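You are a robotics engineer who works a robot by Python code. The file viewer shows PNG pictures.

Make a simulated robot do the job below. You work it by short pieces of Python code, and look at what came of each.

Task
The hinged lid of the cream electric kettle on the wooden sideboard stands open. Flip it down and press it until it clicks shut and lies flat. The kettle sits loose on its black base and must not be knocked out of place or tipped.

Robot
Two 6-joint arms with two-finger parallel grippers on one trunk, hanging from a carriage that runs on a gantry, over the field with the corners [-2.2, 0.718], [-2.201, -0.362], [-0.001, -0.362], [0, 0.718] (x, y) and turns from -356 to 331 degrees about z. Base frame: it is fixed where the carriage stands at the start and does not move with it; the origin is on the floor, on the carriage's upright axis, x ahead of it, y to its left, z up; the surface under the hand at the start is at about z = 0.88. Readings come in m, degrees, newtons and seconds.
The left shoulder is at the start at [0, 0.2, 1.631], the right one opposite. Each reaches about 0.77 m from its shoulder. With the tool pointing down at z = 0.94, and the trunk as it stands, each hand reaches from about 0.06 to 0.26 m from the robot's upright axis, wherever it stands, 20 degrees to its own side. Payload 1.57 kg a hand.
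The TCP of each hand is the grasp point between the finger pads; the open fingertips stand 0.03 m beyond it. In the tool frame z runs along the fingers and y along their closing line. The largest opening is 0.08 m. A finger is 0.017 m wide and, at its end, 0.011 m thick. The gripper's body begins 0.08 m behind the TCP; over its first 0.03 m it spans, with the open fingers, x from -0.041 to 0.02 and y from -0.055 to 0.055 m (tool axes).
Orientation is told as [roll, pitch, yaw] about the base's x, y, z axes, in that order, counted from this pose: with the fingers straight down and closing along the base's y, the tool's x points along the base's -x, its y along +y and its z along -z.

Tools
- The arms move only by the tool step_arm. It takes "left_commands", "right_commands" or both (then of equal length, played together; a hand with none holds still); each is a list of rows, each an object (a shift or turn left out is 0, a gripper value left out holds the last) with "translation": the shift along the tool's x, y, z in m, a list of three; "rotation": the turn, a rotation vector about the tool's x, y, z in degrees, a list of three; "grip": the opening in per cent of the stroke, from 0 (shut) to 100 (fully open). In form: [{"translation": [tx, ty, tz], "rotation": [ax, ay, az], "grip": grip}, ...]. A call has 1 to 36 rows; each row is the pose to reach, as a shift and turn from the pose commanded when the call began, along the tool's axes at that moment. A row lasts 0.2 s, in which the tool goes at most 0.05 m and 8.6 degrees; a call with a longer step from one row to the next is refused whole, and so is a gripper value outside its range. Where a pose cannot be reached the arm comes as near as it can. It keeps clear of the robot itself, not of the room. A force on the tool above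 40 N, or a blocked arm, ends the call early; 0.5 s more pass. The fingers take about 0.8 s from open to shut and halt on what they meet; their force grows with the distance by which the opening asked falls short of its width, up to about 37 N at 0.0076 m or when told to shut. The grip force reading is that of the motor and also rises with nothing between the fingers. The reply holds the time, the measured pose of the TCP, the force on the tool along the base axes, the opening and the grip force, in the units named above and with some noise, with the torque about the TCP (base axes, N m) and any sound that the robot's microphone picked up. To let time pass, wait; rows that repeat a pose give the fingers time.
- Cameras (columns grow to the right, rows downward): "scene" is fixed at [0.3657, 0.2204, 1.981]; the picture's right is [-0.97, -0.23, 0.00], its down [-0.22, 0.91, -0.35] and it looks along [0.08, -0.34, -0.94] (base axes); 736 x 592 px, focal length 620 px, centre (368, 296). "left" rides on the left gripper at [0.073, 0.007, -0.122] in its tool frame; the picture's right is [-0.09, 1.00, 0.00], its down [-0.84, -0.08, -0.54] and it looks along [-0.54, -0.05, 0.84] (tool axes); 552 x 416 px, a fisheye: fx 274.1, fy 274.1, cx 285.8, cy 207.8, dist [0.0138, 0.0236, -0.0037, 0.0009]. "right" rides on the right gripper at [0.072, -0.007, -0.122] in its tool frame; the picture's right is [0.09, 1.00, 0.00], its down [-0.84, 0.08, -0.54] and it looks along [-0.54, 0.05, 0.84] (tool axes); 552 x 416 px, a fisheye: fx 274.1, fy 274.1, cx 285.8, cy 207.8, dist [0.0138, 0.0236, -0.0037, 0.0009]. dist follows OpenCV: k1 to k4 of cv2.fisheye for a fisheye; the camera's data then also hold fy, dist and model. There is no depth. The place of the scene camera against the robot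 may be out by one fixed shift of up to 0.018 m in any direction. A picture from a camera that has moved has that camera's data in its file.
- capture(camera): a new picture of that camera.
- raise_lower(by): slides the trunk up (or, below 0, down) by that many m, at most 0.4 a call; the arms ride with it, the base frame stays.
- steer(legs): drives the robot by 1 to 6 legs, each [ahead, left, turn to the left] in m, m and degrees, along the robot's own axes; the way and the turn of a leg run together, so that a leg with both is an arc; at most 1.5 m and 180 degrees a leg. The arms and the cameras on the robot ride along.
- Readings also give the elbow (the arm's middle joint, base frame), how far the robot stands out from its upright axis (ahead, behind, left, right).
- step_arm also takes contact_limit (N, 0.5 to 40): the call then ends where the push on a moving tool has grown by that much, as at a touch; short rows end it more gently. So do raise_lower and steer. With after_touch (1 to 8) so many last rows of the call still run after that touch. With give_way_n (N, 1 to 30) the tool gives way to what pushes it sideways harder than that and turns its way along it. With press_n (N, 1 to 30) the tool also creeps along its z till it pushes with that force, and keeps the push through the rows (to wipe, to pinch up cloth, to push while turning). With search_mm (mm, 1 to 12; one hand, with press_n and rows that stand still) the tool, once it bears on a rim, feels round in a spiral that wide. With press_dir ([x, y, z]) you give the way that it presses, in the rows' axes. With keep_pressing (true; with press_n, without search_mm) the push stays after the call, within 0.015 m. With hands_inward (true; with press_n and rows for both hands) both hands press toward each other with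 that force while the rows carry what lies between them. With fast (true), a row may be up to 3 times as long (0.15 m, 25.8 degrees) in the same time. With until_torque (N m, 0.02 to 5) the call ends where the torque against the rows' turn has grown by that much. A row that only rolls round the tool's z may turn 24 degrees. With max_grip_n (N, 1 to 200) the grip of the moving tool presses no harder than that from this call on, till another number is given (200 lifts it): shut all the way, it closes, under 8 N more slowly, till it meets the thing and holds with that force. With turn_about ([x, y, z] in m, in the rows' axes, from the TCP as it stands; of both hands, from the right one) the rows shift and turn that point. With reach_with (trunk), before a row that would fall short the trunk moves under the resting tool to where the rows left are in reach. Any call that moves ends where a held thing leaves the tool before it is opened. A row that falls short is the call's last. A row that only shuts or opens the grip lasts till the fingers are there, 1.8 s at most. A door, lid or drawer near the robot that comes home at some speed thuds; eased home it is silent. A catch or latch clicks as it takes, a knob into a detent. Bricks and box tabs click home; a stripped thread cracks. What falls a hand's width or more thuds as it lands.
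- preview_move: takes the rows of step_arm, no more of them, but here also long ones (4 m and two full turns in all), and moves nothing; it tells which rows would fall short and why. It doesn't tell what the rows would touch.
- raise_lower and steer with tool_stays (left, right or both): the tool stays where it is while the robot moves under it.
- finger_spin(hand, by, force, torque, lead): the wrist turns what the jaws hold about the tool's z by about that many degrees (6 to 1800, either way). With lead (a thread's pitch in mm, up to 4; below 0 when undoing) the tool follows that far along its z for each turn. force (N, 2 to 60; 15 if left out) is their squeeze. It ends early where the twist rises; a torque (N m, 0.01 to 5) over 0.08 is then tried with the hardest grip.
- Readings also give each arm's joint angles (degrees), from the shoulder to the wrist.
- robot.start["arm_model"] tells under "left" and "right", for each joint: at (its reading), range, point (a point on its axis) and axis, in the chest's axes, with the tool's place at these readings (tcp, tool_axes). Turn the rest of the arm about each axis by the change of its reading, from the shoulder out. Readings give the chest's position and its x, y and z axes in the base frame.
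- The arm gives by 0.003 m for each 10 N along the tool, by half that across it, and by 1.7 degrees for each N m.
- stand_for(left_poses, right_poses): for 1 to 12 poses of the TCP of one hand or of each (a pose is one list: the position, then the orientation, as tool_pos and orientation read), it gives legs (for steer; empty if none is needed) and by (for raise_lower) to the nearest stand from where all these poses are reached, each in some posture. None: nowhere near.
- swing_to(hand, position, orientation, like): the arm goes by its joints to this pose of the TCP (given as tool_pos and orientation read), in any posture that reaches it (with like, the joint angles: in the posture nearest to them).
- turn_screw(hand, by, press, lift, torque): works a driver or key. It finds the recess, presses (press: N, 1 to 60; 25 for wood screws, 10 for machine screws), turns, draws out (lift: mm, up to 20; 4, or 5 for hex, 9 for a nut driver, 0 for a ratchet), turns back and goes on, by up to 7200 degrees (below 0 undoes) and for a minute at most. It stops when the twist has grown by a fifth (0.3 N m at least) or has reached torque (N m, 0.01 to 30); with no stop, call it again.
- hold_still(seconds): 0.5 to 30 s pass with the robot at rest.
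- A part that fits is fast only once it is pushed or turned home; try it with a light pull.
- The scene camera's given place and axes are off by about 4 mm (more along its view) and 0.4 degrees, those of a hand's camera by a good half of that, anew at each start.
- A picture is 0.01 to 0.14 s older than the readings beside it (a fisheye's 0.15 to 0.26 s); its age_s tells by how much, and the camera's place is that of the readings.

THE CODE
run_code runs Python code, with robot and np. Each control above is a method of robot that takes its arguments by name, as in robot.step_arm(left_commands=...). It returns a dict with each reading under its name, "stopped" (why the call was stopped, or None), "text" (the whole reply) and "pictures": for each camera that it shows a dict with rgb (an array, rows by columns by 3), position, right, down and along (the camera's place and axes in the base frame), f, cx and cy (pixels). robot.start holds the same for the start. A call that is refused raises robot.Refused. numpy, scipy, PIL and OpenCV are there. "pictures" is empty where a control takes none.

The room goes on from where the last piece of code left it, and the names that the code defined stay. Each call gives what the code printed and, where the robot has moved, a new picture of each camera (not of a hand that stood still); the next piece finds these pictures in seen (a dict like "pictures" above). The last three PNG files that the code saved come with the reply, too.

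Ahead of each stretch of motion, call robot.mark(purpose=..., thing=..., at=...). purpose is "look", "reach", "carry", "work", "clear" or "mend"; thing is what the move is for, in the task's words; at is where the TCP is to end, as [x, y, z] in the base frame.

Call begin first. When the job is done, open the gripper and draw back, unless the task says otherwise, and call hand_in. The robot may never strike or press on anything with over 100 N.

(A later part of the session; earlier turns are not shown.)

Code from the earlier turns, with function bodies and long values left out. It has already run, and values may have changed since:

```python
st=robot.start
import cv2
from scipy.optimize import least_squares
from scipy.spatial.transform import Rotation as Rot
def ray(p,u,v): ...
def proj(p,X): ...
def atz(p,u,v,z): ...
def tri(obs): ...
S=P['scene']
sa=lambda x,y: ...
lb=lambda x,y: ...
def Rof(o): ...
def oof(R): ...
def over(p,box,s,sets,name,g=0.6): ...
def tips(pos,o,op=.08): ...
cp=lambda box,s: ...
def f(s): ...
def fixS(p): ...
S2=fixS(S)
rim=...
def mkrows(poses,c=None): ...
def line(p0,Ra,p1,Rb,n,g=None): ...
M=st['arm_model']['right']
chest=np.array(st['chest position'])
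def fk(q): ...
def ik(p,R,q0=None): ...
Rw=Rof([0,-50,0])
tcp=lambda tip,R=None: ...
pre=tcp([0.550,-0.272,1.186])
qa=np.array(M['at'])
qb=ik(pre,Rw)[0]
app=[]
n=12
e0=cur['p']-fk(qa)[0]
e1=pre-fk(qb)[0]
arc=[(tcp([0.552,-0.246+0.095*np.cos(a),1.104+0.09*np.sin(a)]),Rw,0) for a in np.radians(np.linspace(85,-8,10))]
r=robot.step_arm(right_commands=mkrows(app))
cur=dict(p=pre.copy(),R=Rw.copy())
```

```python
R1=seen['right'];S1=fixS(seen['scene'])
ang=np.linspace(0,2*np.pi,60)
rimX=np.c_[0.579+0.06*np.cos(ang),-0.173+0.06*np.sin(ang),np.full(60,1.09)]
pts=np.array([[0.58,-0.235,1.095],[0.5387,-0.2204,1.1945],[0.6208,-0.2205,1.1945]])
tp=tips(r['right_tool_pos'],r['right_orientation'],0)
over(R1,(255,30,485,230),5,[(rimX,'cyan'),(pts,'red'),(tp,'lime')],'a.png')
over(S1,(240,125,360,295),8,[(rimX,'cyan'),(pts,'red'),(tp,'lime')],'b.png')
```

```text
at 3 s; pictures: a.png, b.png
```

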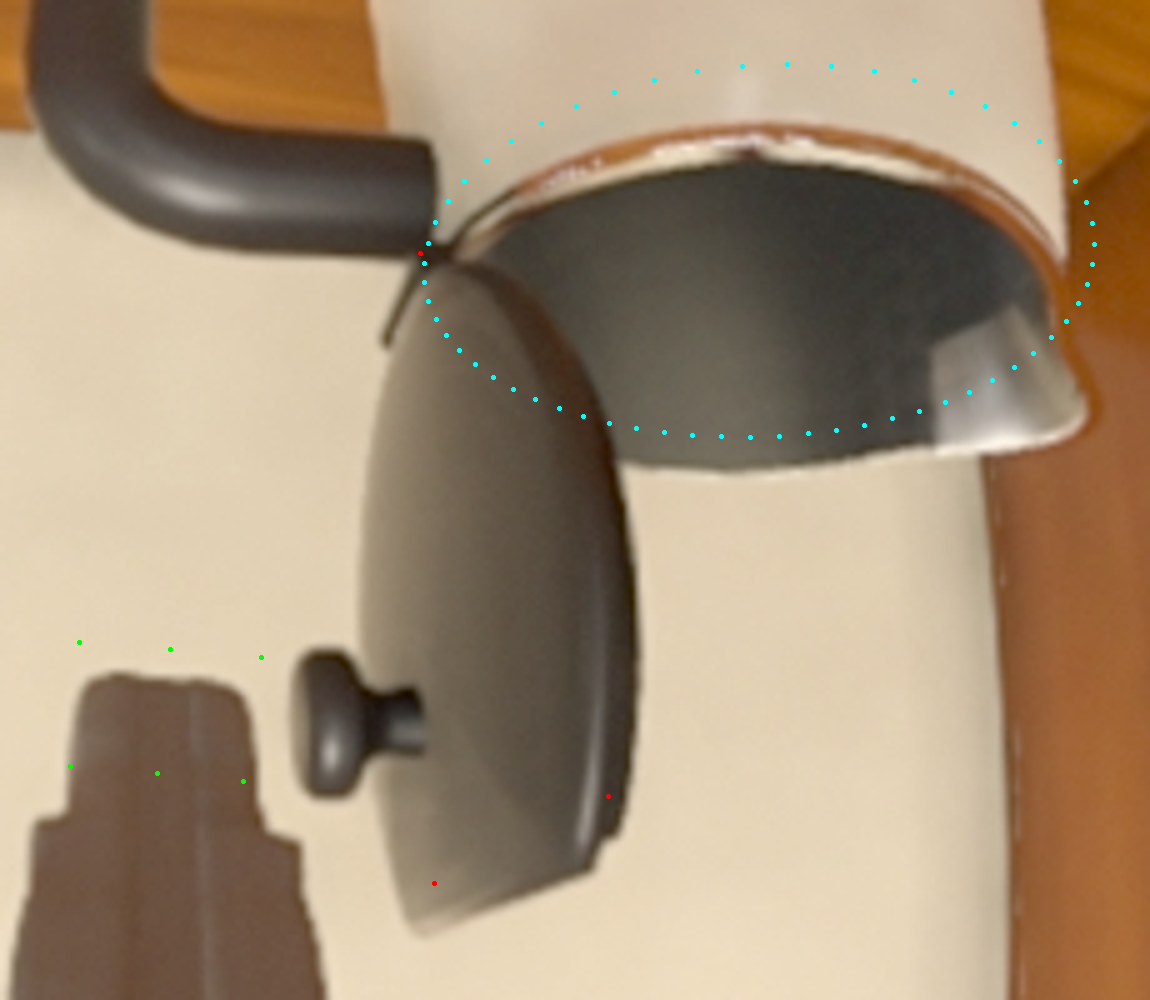

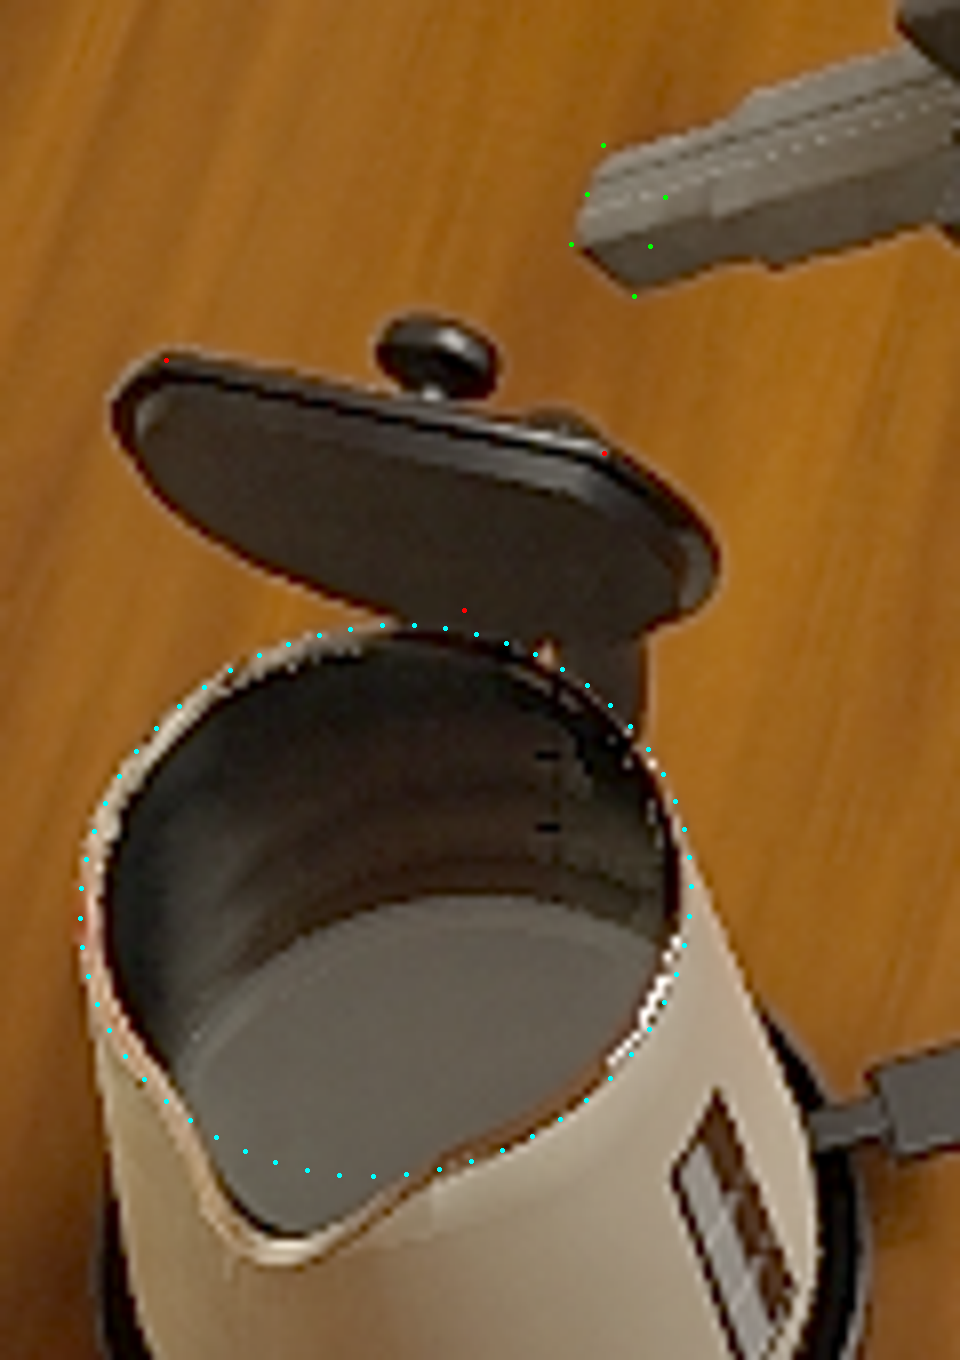

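```python
E_=cp((255,30),5);F_=cp((240,125),8)
rimR=[E_(*p) for p in[(520,185),(600,148),(680,128),(760,122),(850,132),(940,165),(1010,210),(1055,260),(640,470),(730,474),(830,465),(920,455)]]
def f(c):
    X=np.array([atz(S2,*p,c[3]) for p in rim]+[atz(R1,*p,c[3]) for p in rimR])
    return np.hypot(X[:,0]-c[0],X[:,1]-c[1])-c[2]
o=least_squares(f,[.58,-.17,.06,1.09]);print(o.x,np.round(o.fun,4))
print('knob',tri([(S1,*F_(437,355)),(R1,*E_(328,724))]))
print('stem',tri([(S1,*F_(430,398)),(R1,*E_(385,722))]))
print('near corner',tri([(S1,*F_(606,455)),(R1,*E_(590,872))]))
print('far corner',tri([(S1,*F_(168,355)),(R1,*E_(422,937))]))
print('spout',tri([(S1,*F_(283,1262)),(R1,*E_(1097,410))]))
def atx(p,u,v,x):
    o,d=ray(p,u,v);return o+d*(x-o[0])/d[0]
for nme,pt in dict(hinge=(435,255),stemfoot=(420,722),knobtop=(300,724),knobA=(328,648),knobB=(328,800),edge=(490,910)).items(): print(nme,atx(R1,*E_(*pt),0.579))
```

```text
[ 0.57830467 -0.17269715  0.0577751   1.09993359] [ 0.0003 -0.0005 -0.0015 -0.0032 -0.0019 -0.0017 -0.0008  0.001   0.0035
  0.0058  0.0023  0.0028  0.0026  0.0021  0.0011 -0.0008 -0.0038 -0.0056
 -0.0055  0.0027  0.0005 -0.0016  0.002 ]
knob (array([ 0.57951031, -0.24592733,  1.17690531]), [np.float64(0.0024638572022537206), np.float64(0.00246385720225394)])
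stem (array([ 0.57867285, -0.23747079,  1.17590127]), [np.float64(0.0026025065741656413), np.float64(0.002602506574165578)])
near corner (array([ 0.53831891, -0.21959124,  1.2017787 ]), [np.float64(0.0033894600274840007), np.float64(0.003389460027484064)])
far corner (array([ 0.61930303, -0.22021262,  1.20266779]), [np.float64(0.002887664164123682), np.float64(0.0028876641641238164)])
spout (array([ 0.57798113, -0.09393609,  1.09537784]), [np.float64(0.0033385575575837225), np.float64(0.0033385575575837815)])
hinge [ 0.579      -0.23281059  1.09553766]
stemfoot [ 0.579      -0.23433704  1.17688978]
knobtop [ 0.579      -0.25220632  1.17893318]
knobA [ 0.579      -0.24860574  1.16696974]
knobB [ 0.579      -0.24753626  1.18980443]
edge [ 0.579      -0.22263955  1.20387515]
at 3 s; pictures: none, as the robot has not moved
```

```python
H=np.array([-0.234,1.097])
def tipat(th,rr,h=0.008,x=0.554):
    a=np.radians(th);u=np.array([np.cos(a),np.sin(a)]);n=np.array([-np.sin(a),np.cos(a)])
    c=H+rr*u+h*n-np.array([0.0105,-0.0065]);return np.array([x,*c])
ths=np.linspace(82,2,13)
T=[np.array([0.552,-0.261,1.187]),np.array([0.553,-0.251,1.188])]+[tipat(t,0.085+0.008*(82-t)/80) for t in ths]
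print(np.round(T,4))
arc=[(tcp(t),Rw,None) for t in T]
pv=robot.preview_move(right_commands=mkrows(arc))['text'];print(pv)
if 'every row' in pv:
    robot.mark(purpose="work",thing="hinged lid of the cream electric kettle",at=arc[-1][0].tolist())
    r=robot.step_arm(right_commands=mkrows(arc),contact_limit=4);print(r['stopped']);print(r['text'])
```

```text
[[ 0.552  -0.261   1.187 ]
 [ 0.553  -0.251   1.188 ]
 [ 0.554  -0.2406  1.1888]
 [ 0.554  -0.2305  1.1884]
 [ 0.554  -0.2205  1.1868]
 [ 0.554  -0.2107  1.1841]
 [ 0.554  -0.2012  1.1802]
 [ 0.554  -0.1922  1.1751]
 [ 0.554  -0.1837  1.169 ]
 [ 0.554  -0.176   1.1619]
 [ 0.554  -0.1691  1.1539]
 [ 0.554  -0.1631  1.145 ]
 [ 0.554  -0.1582  1.1355]
 [ 0.554  -0.1544  1.1253]
 [ 0.554  -0.1518  1.1147]]
every row is in reach
None
t: 9.7
left_tool_pos: [0.2289, 0.2009, 0.9987]
left_orientation: [0.0, -28.7, 0.0]
left_ft_force: [-0.1, -0.7, -0.1]
left_wrist_torque: [-0.02, 0.02, -0.03]
left_opening: 0.0799
left_grip_force: 0.1
left_joint angles: [0.0, -19.9, 0.0, 82.4, 0.0, -33.8, 0.0]
left_elbow: [-0.0711, 0.1999, 1.3344]
right_tool_pos: [0.5307, -0.1518, 1.133]
right_orientation: [0.1, -50.2, -0.3]
right_ft_force: [0.8, 0.8, 0.4]
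right_wrist_torque: [-0.03, 0.0, 0.02]
right_opening: 0.0
right_grip_force: 25.6
right_joint angles: [-7.7, 20.7, 0.0, 57.2, -12.7, -28.5, 16.3]
right_elbow: [0.1372, -0.1806, 1.3602]
right joints allow a turn about the tool's z of: [150.0, -190.0]
trunk travel left (down, up): [-0.631, 0.005]
robot x, y, heading: [0.0014, 0.0011, -0.0]
stands out: [0.559, 0.132, 0.263, 0.271]
chest position: [-0.0008, -0.0002, 1.6301]
chest axes: [[1.0, 0.0, 0.0], [0.0, 1.0, 0.0], [0.0, 0.0, 1.0]]
heard: click
at 10 s; pictures: scene, right
```

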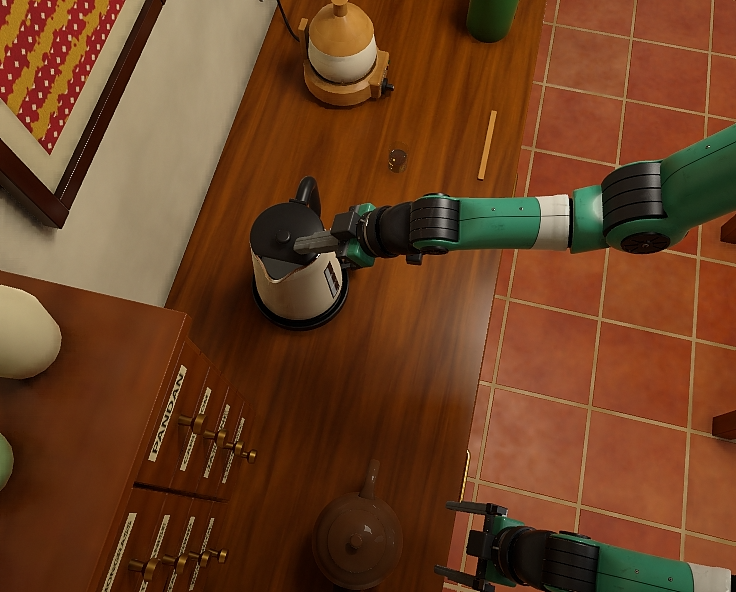

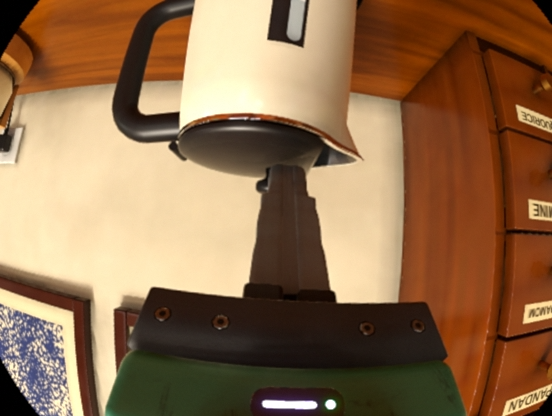

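```python
cur=dict(p=arc[-1][0].copy(),R=Rw.copy())
R2=seen['right'];S3=fixS(seen['scene'])
over(R2,(155,90,375,210),6,[],'a.png')
over(S3,(235,170,375,340),7,[],'b.png')
```

```text
at 10 s; pictures: a.png, b.png
```

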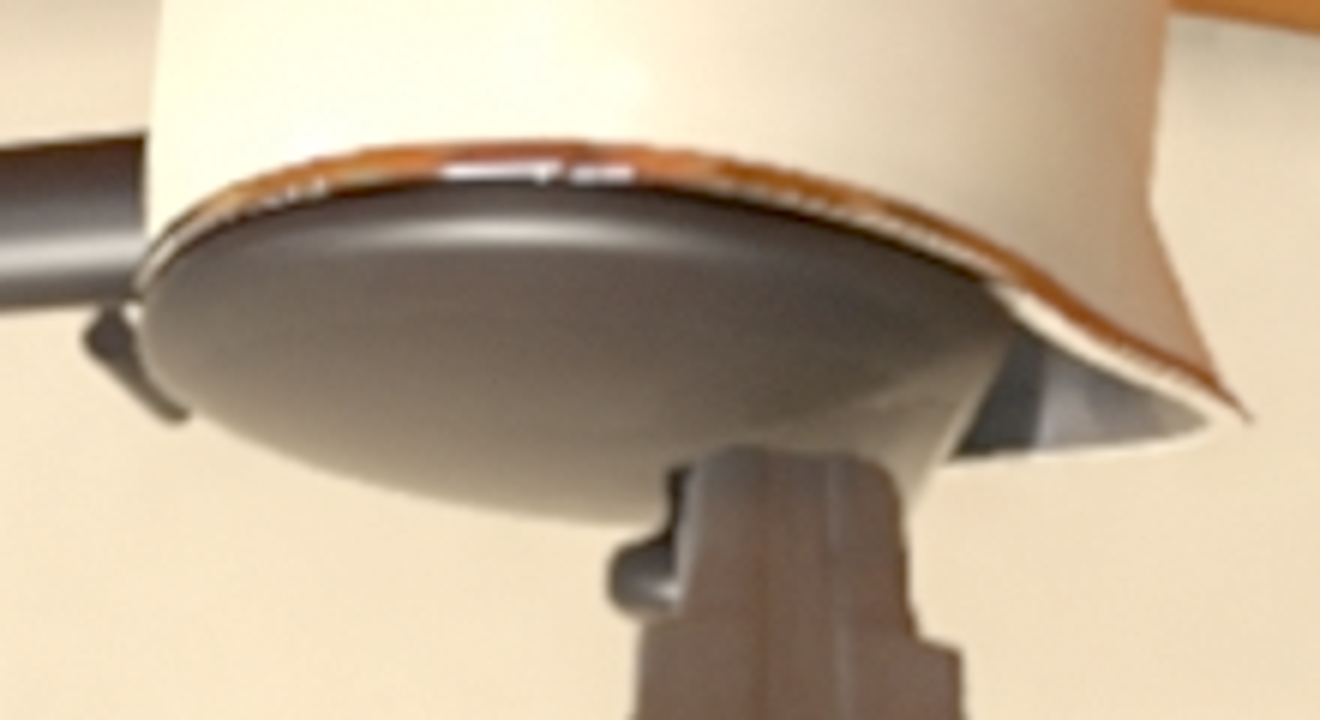

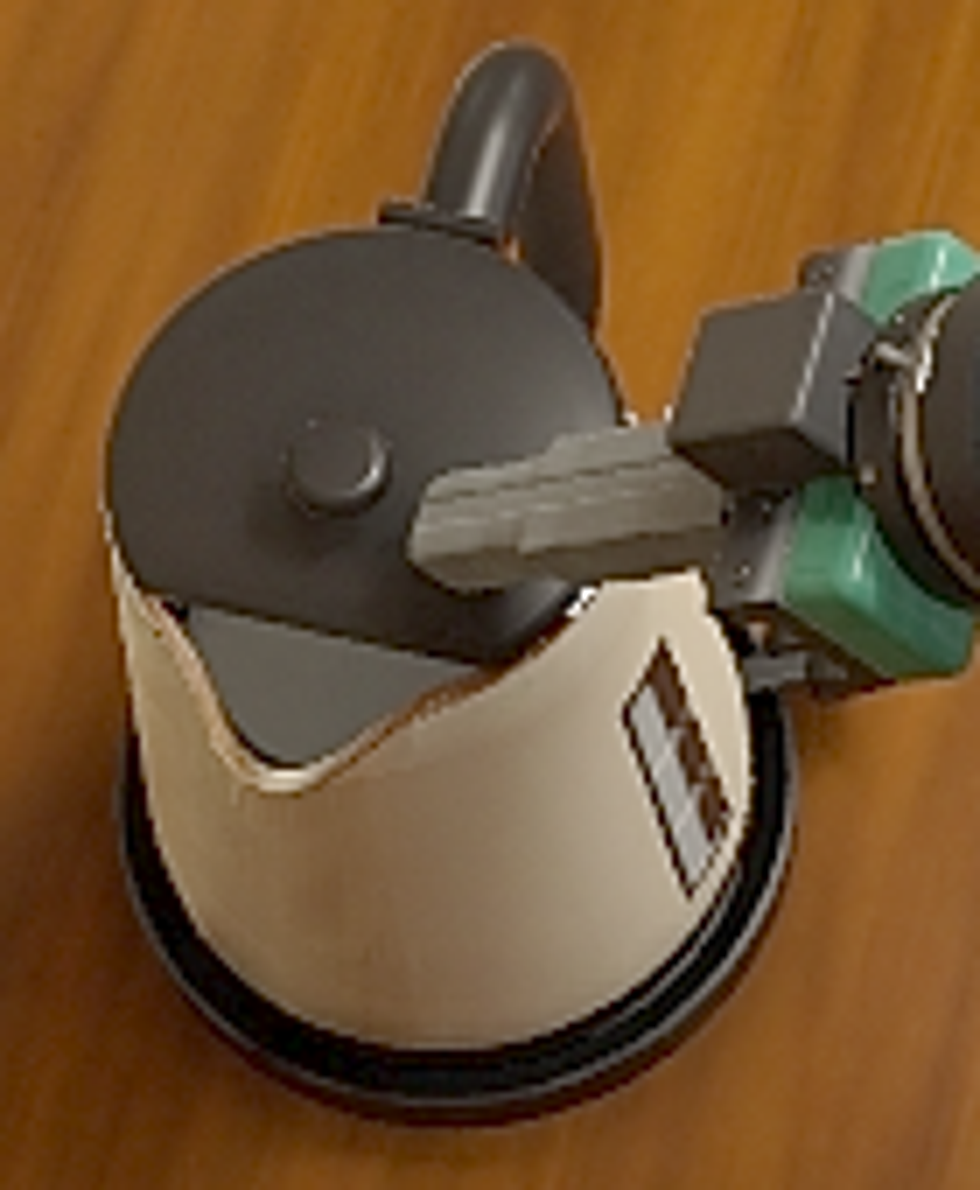

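```python
pr=[(cur['p']+np.array([0,0,-0.001*i]),Rw,None) for i in range(1,13)]
robot.mark(purpose="work",thing="hinged lid of the cream electric kettle",at=(cur['p']+np.array([0,0,-0.006])).tolist())
r=robot.step_arm(right_commands=mkrows(pr),contact_limit=8);print(r['stopped']);print(r['text'])
```

```text
stopped in row 12 (right hand): the force on the tool changed by as much as was asked; the commanded pose now lies on the row's line, as far along as the tool got
t: 12.8
left_tool_pos: [0.229, 0.2008, 0.9987]
left_orientation: [0.0, -28.6, 0.0]
left_ft_force: [-0.3, 0.2, 0.3]
left_wrist_torque: [0.03, -0.02, -0.02]
left_opening: 0.0799
left_grip_force: 0.1
left_joint angles: [0.0, -19.9, 0.0, 82.4, 0.0, -33.9, 0.0]
left_elbow: [-0.0711, 0.1999, 1.3344]
right_tool_pos: [0.5322, -0.153, 1.1258]
right_orientation: [0.1, -50.2, -0.3]
right_ft_force: [-1.2, 0.1, 1.4]
right_wrist_torque: [-0.01, -0.04, -0.02]
right_opening: 0.0
right_grip_force: 25.5
right_joint angles: [-7.5, 21.9, 0.0, 53.1, -13.7, -25.7, 17.4]
right_elbow: [0.1426, -0.1823, 1.3659]
right joints allow a turn about the tool's z of: [150.0, -190.0]
trunk travel left (down, up): [-0.631, 0.005]
robot x, y, heading: [0.0014, 0.0011, -0.0]
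stands out: [0.561, 0.132, 0.263, 0.27]
chest position: [-0.0008, -0.0002, 1.63]
chest axes: [[1.0, 0.0, 0.0], [0.0, 1.0, 0.0], [0.0, 0.0, 1.0]]
stopped in row 12 (right hand): the force on the tool changed by as much as was asked; the commanded pose now lies on the row's line, as far along as the tool got
at 13 s; pictures: scene, right
```

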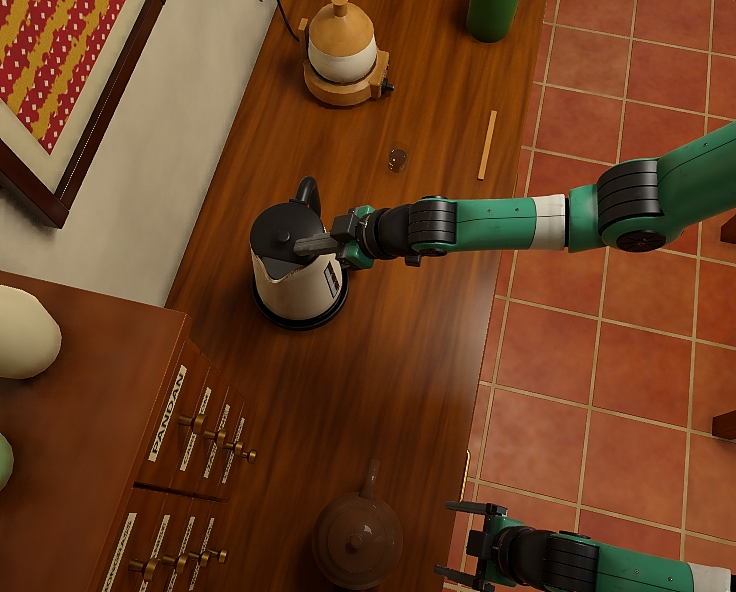

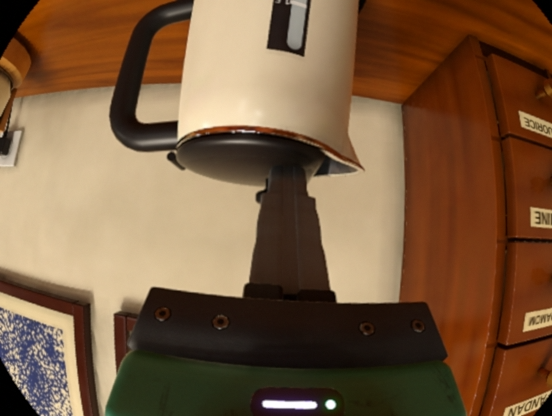

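```python
R3=seen['right'];S4=fixS(seen['scene'])
over(R3,(155,100,375,220),6,[],'a.png')
over(S4,(235,170,375,340),7,[],'b.png')
def sh(a,b,box):
    g=lambda p:cv2.cvtColor(p['rgb'],cv2.COLOR_RGB2GRAY).astype(np.float32)[box[1]:box[3],box[0]:box[2]]
    W=np.eye(2,3,dtype=np.float32);cc,W=cv2.findTransformECC(g(a),g(b),W,cv2.MOTION_TRANSLATION,(3,100,1e-6),None,3);return round(cc,3),W[:,2]
print('knob',sh(S3,S4,(272,226,292,247)),'lid edge',sh(S3,S4,(265,250,292,268)),'body vs start',sh(S,S4,(250,272,345,335)))
G_=cp((155,90),6)
print('knob before',atx(R2,*G_(608,578),0.579),proj(R3,atx(R2,*G_(608,578),0.579))*6+3-np.array([155,100])*6)
```

```text
knob (0.995, array([-0.06513204,  0.01419437], dtype=float32)) lid edge (0.992, array([0.6464517 , 0.13906589], dtype=float32)) body vs start (0.974, array([0.07700894, 0.09012892], dtype=float32))
knob before [ 0.579      -0.16953467  1.11971733] [[615.40164807 596.40194497]]
at 13 s; pictures: a.png, b.png
```

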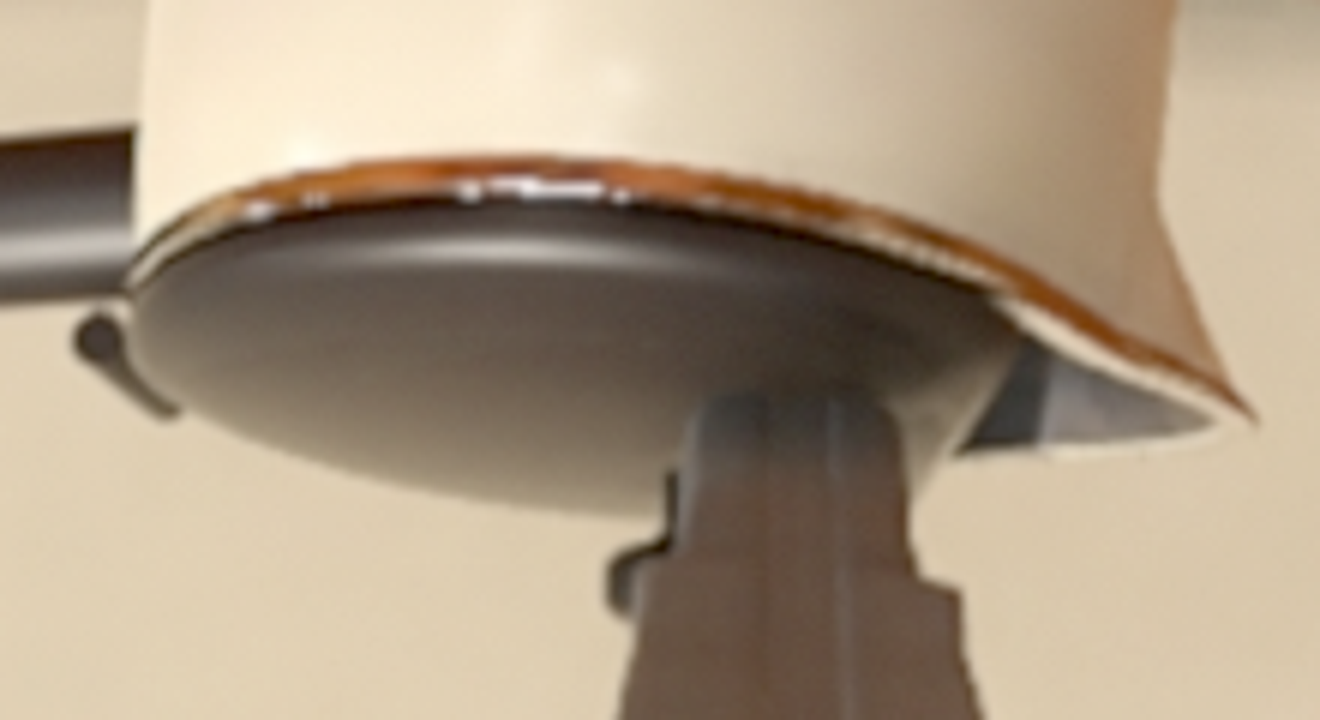

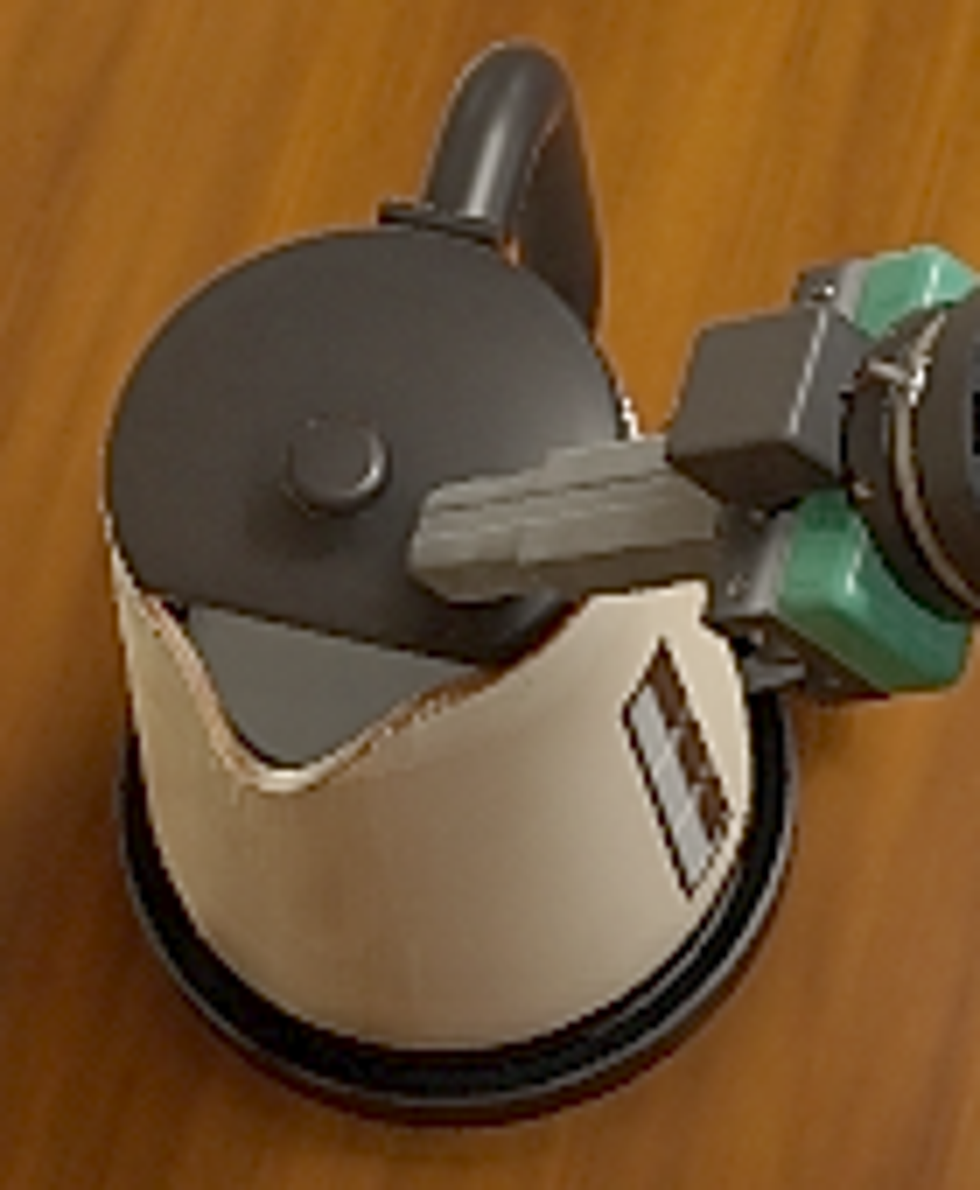

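```python
cur=dict(p=np.array(r['right_tool_pos']),R=Rw.copy())
end=np.array([0.415,-0.165,1.165]);mid=cur['p']+np.array([-0.02,0,0.04])
n=8;back=[]
for i in range(1,n+1):
    t=i/n;s=t*t*(3-2*t)
    back.append(((1-s)**2*cur['p']+2*s*(1-s)*mid+s*s*end,Rw,0 if i<4 else 100))
pv=robot.preview_move(right_commands=mkrows(back))['text'];print(pv)
if 'every row' in pv:
    robot.mark(purpose="clear",thing="hinged lid of the cream electric kettle",at=end.tolist())
    r=robot.step_arm(right_commands=mkrows(back));print(r['text'])
    S5=fixS(robot.capture(camera='scene')['pictures']['scene']);R5=robot.capture(camera='right')['pictures']['right']
    print('knob',sh(S4,S5,(270,226,290,243)),'body vs start',sh(S,S5,(250,285,345,335)),'switch',sh(S,S5,(342,250,372,275)))
    over(S5,(235,170,375,340),7,[],'b.png');over(R5,(205,50,365,250),6,[],'a.png')
```

```text
every row is in reach
t: 15.0
left_tool_pos: [0.229, 0.2009, 0.9988]
left_orientation: [0.0, -28.7, 0.0]
left_ft_force: [0.6, -0.2, -0.8]
left_wrist_torque: [-0.01, -0.01, -0.04]
left_opening: 0.0799
left_grip_force: 0.0
left_joint angles: [0.0, -19.9, 0.0, 82.4, 0.0, -33.9, 0.0]
left_elbow: [-0.0711, 0.1999, 1.3344]
right_tool_pos: [0.4146, -0.1653, 1.1644]
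right_orientation: [0.0, -50.0, 0.1]
right_ft_force: [0.0, 0.6, -0.6]
right_wrist_torque: [0.03, 0.01, 0.0]
right_opening: 0.0795
right_grip_force: 0.0
right_joint angles: [-7.8, -4.8, 0.0, 98.7, -8.4, -44.5, 11.0]
right_elbow: [0.0077, -0.1976, 1.328]
right joints allow a turn about the tool's z of: [160.0, -180.0]
trunk travel left (down, up): [-0.631, 0.005]
robot x, y, heading: [0.0014, 0.0011, -0.0]
stands out: [0.443, 0.132, 0.263, 0.271]
chest position: [-0.0008, -0.0002, 1.6301]
chest axes: [[1.0, 0.0, 0.0], [0.0, 1.0, 0.0], [0.0, 0.0, 1.0]]
knob (0.998, array([-0.05581947,  0.02867536], dtype=float32)) body vs start (0.992, array([0.01147004, 0.02016999], dtype=float32)) switch (0.866, array([-0.7925773 , -0.13092148], dtype=float32))
at 15 s; pictures: scene, right, b.png, a.png
```

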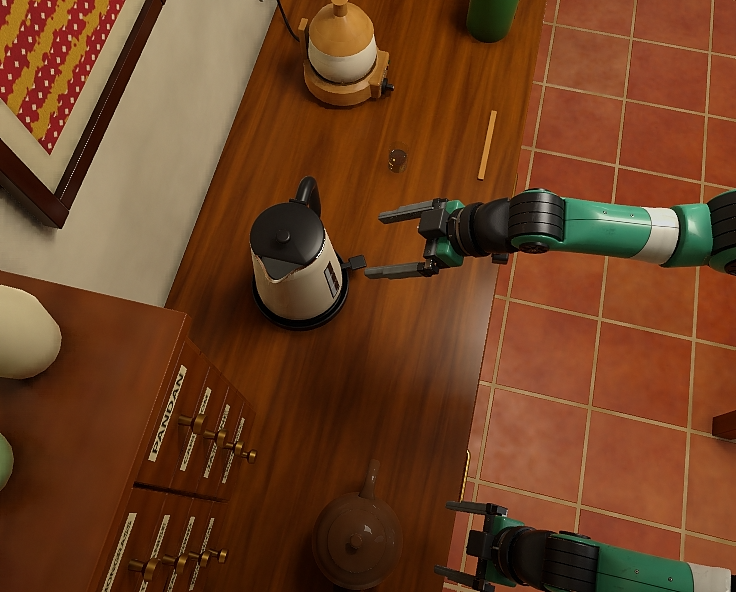

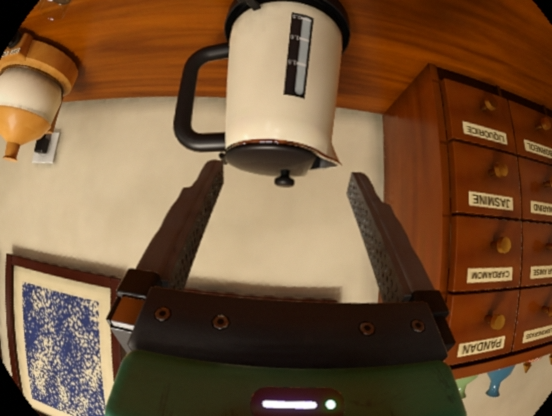

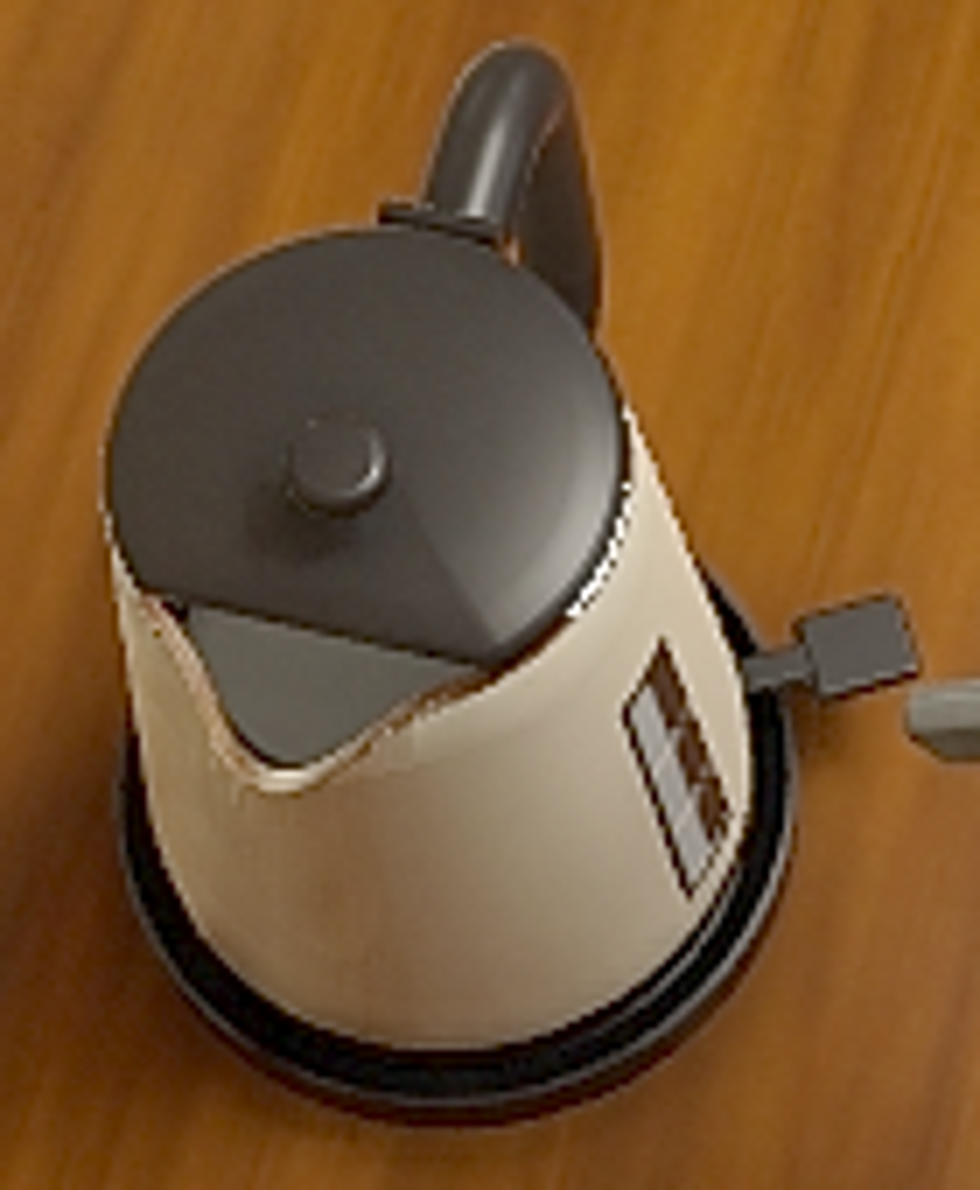

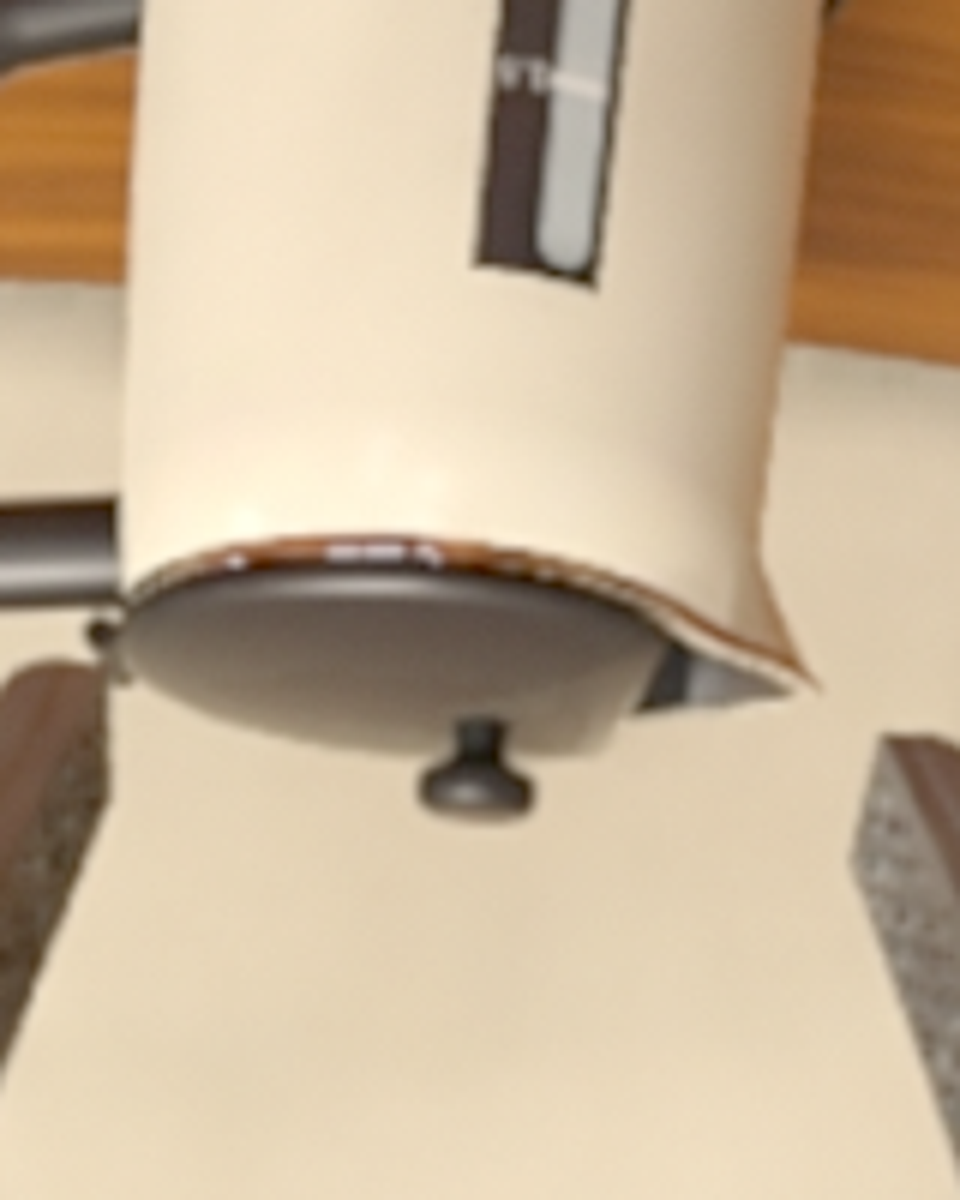

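Request:
hand_in()

```text
Handed in.
```

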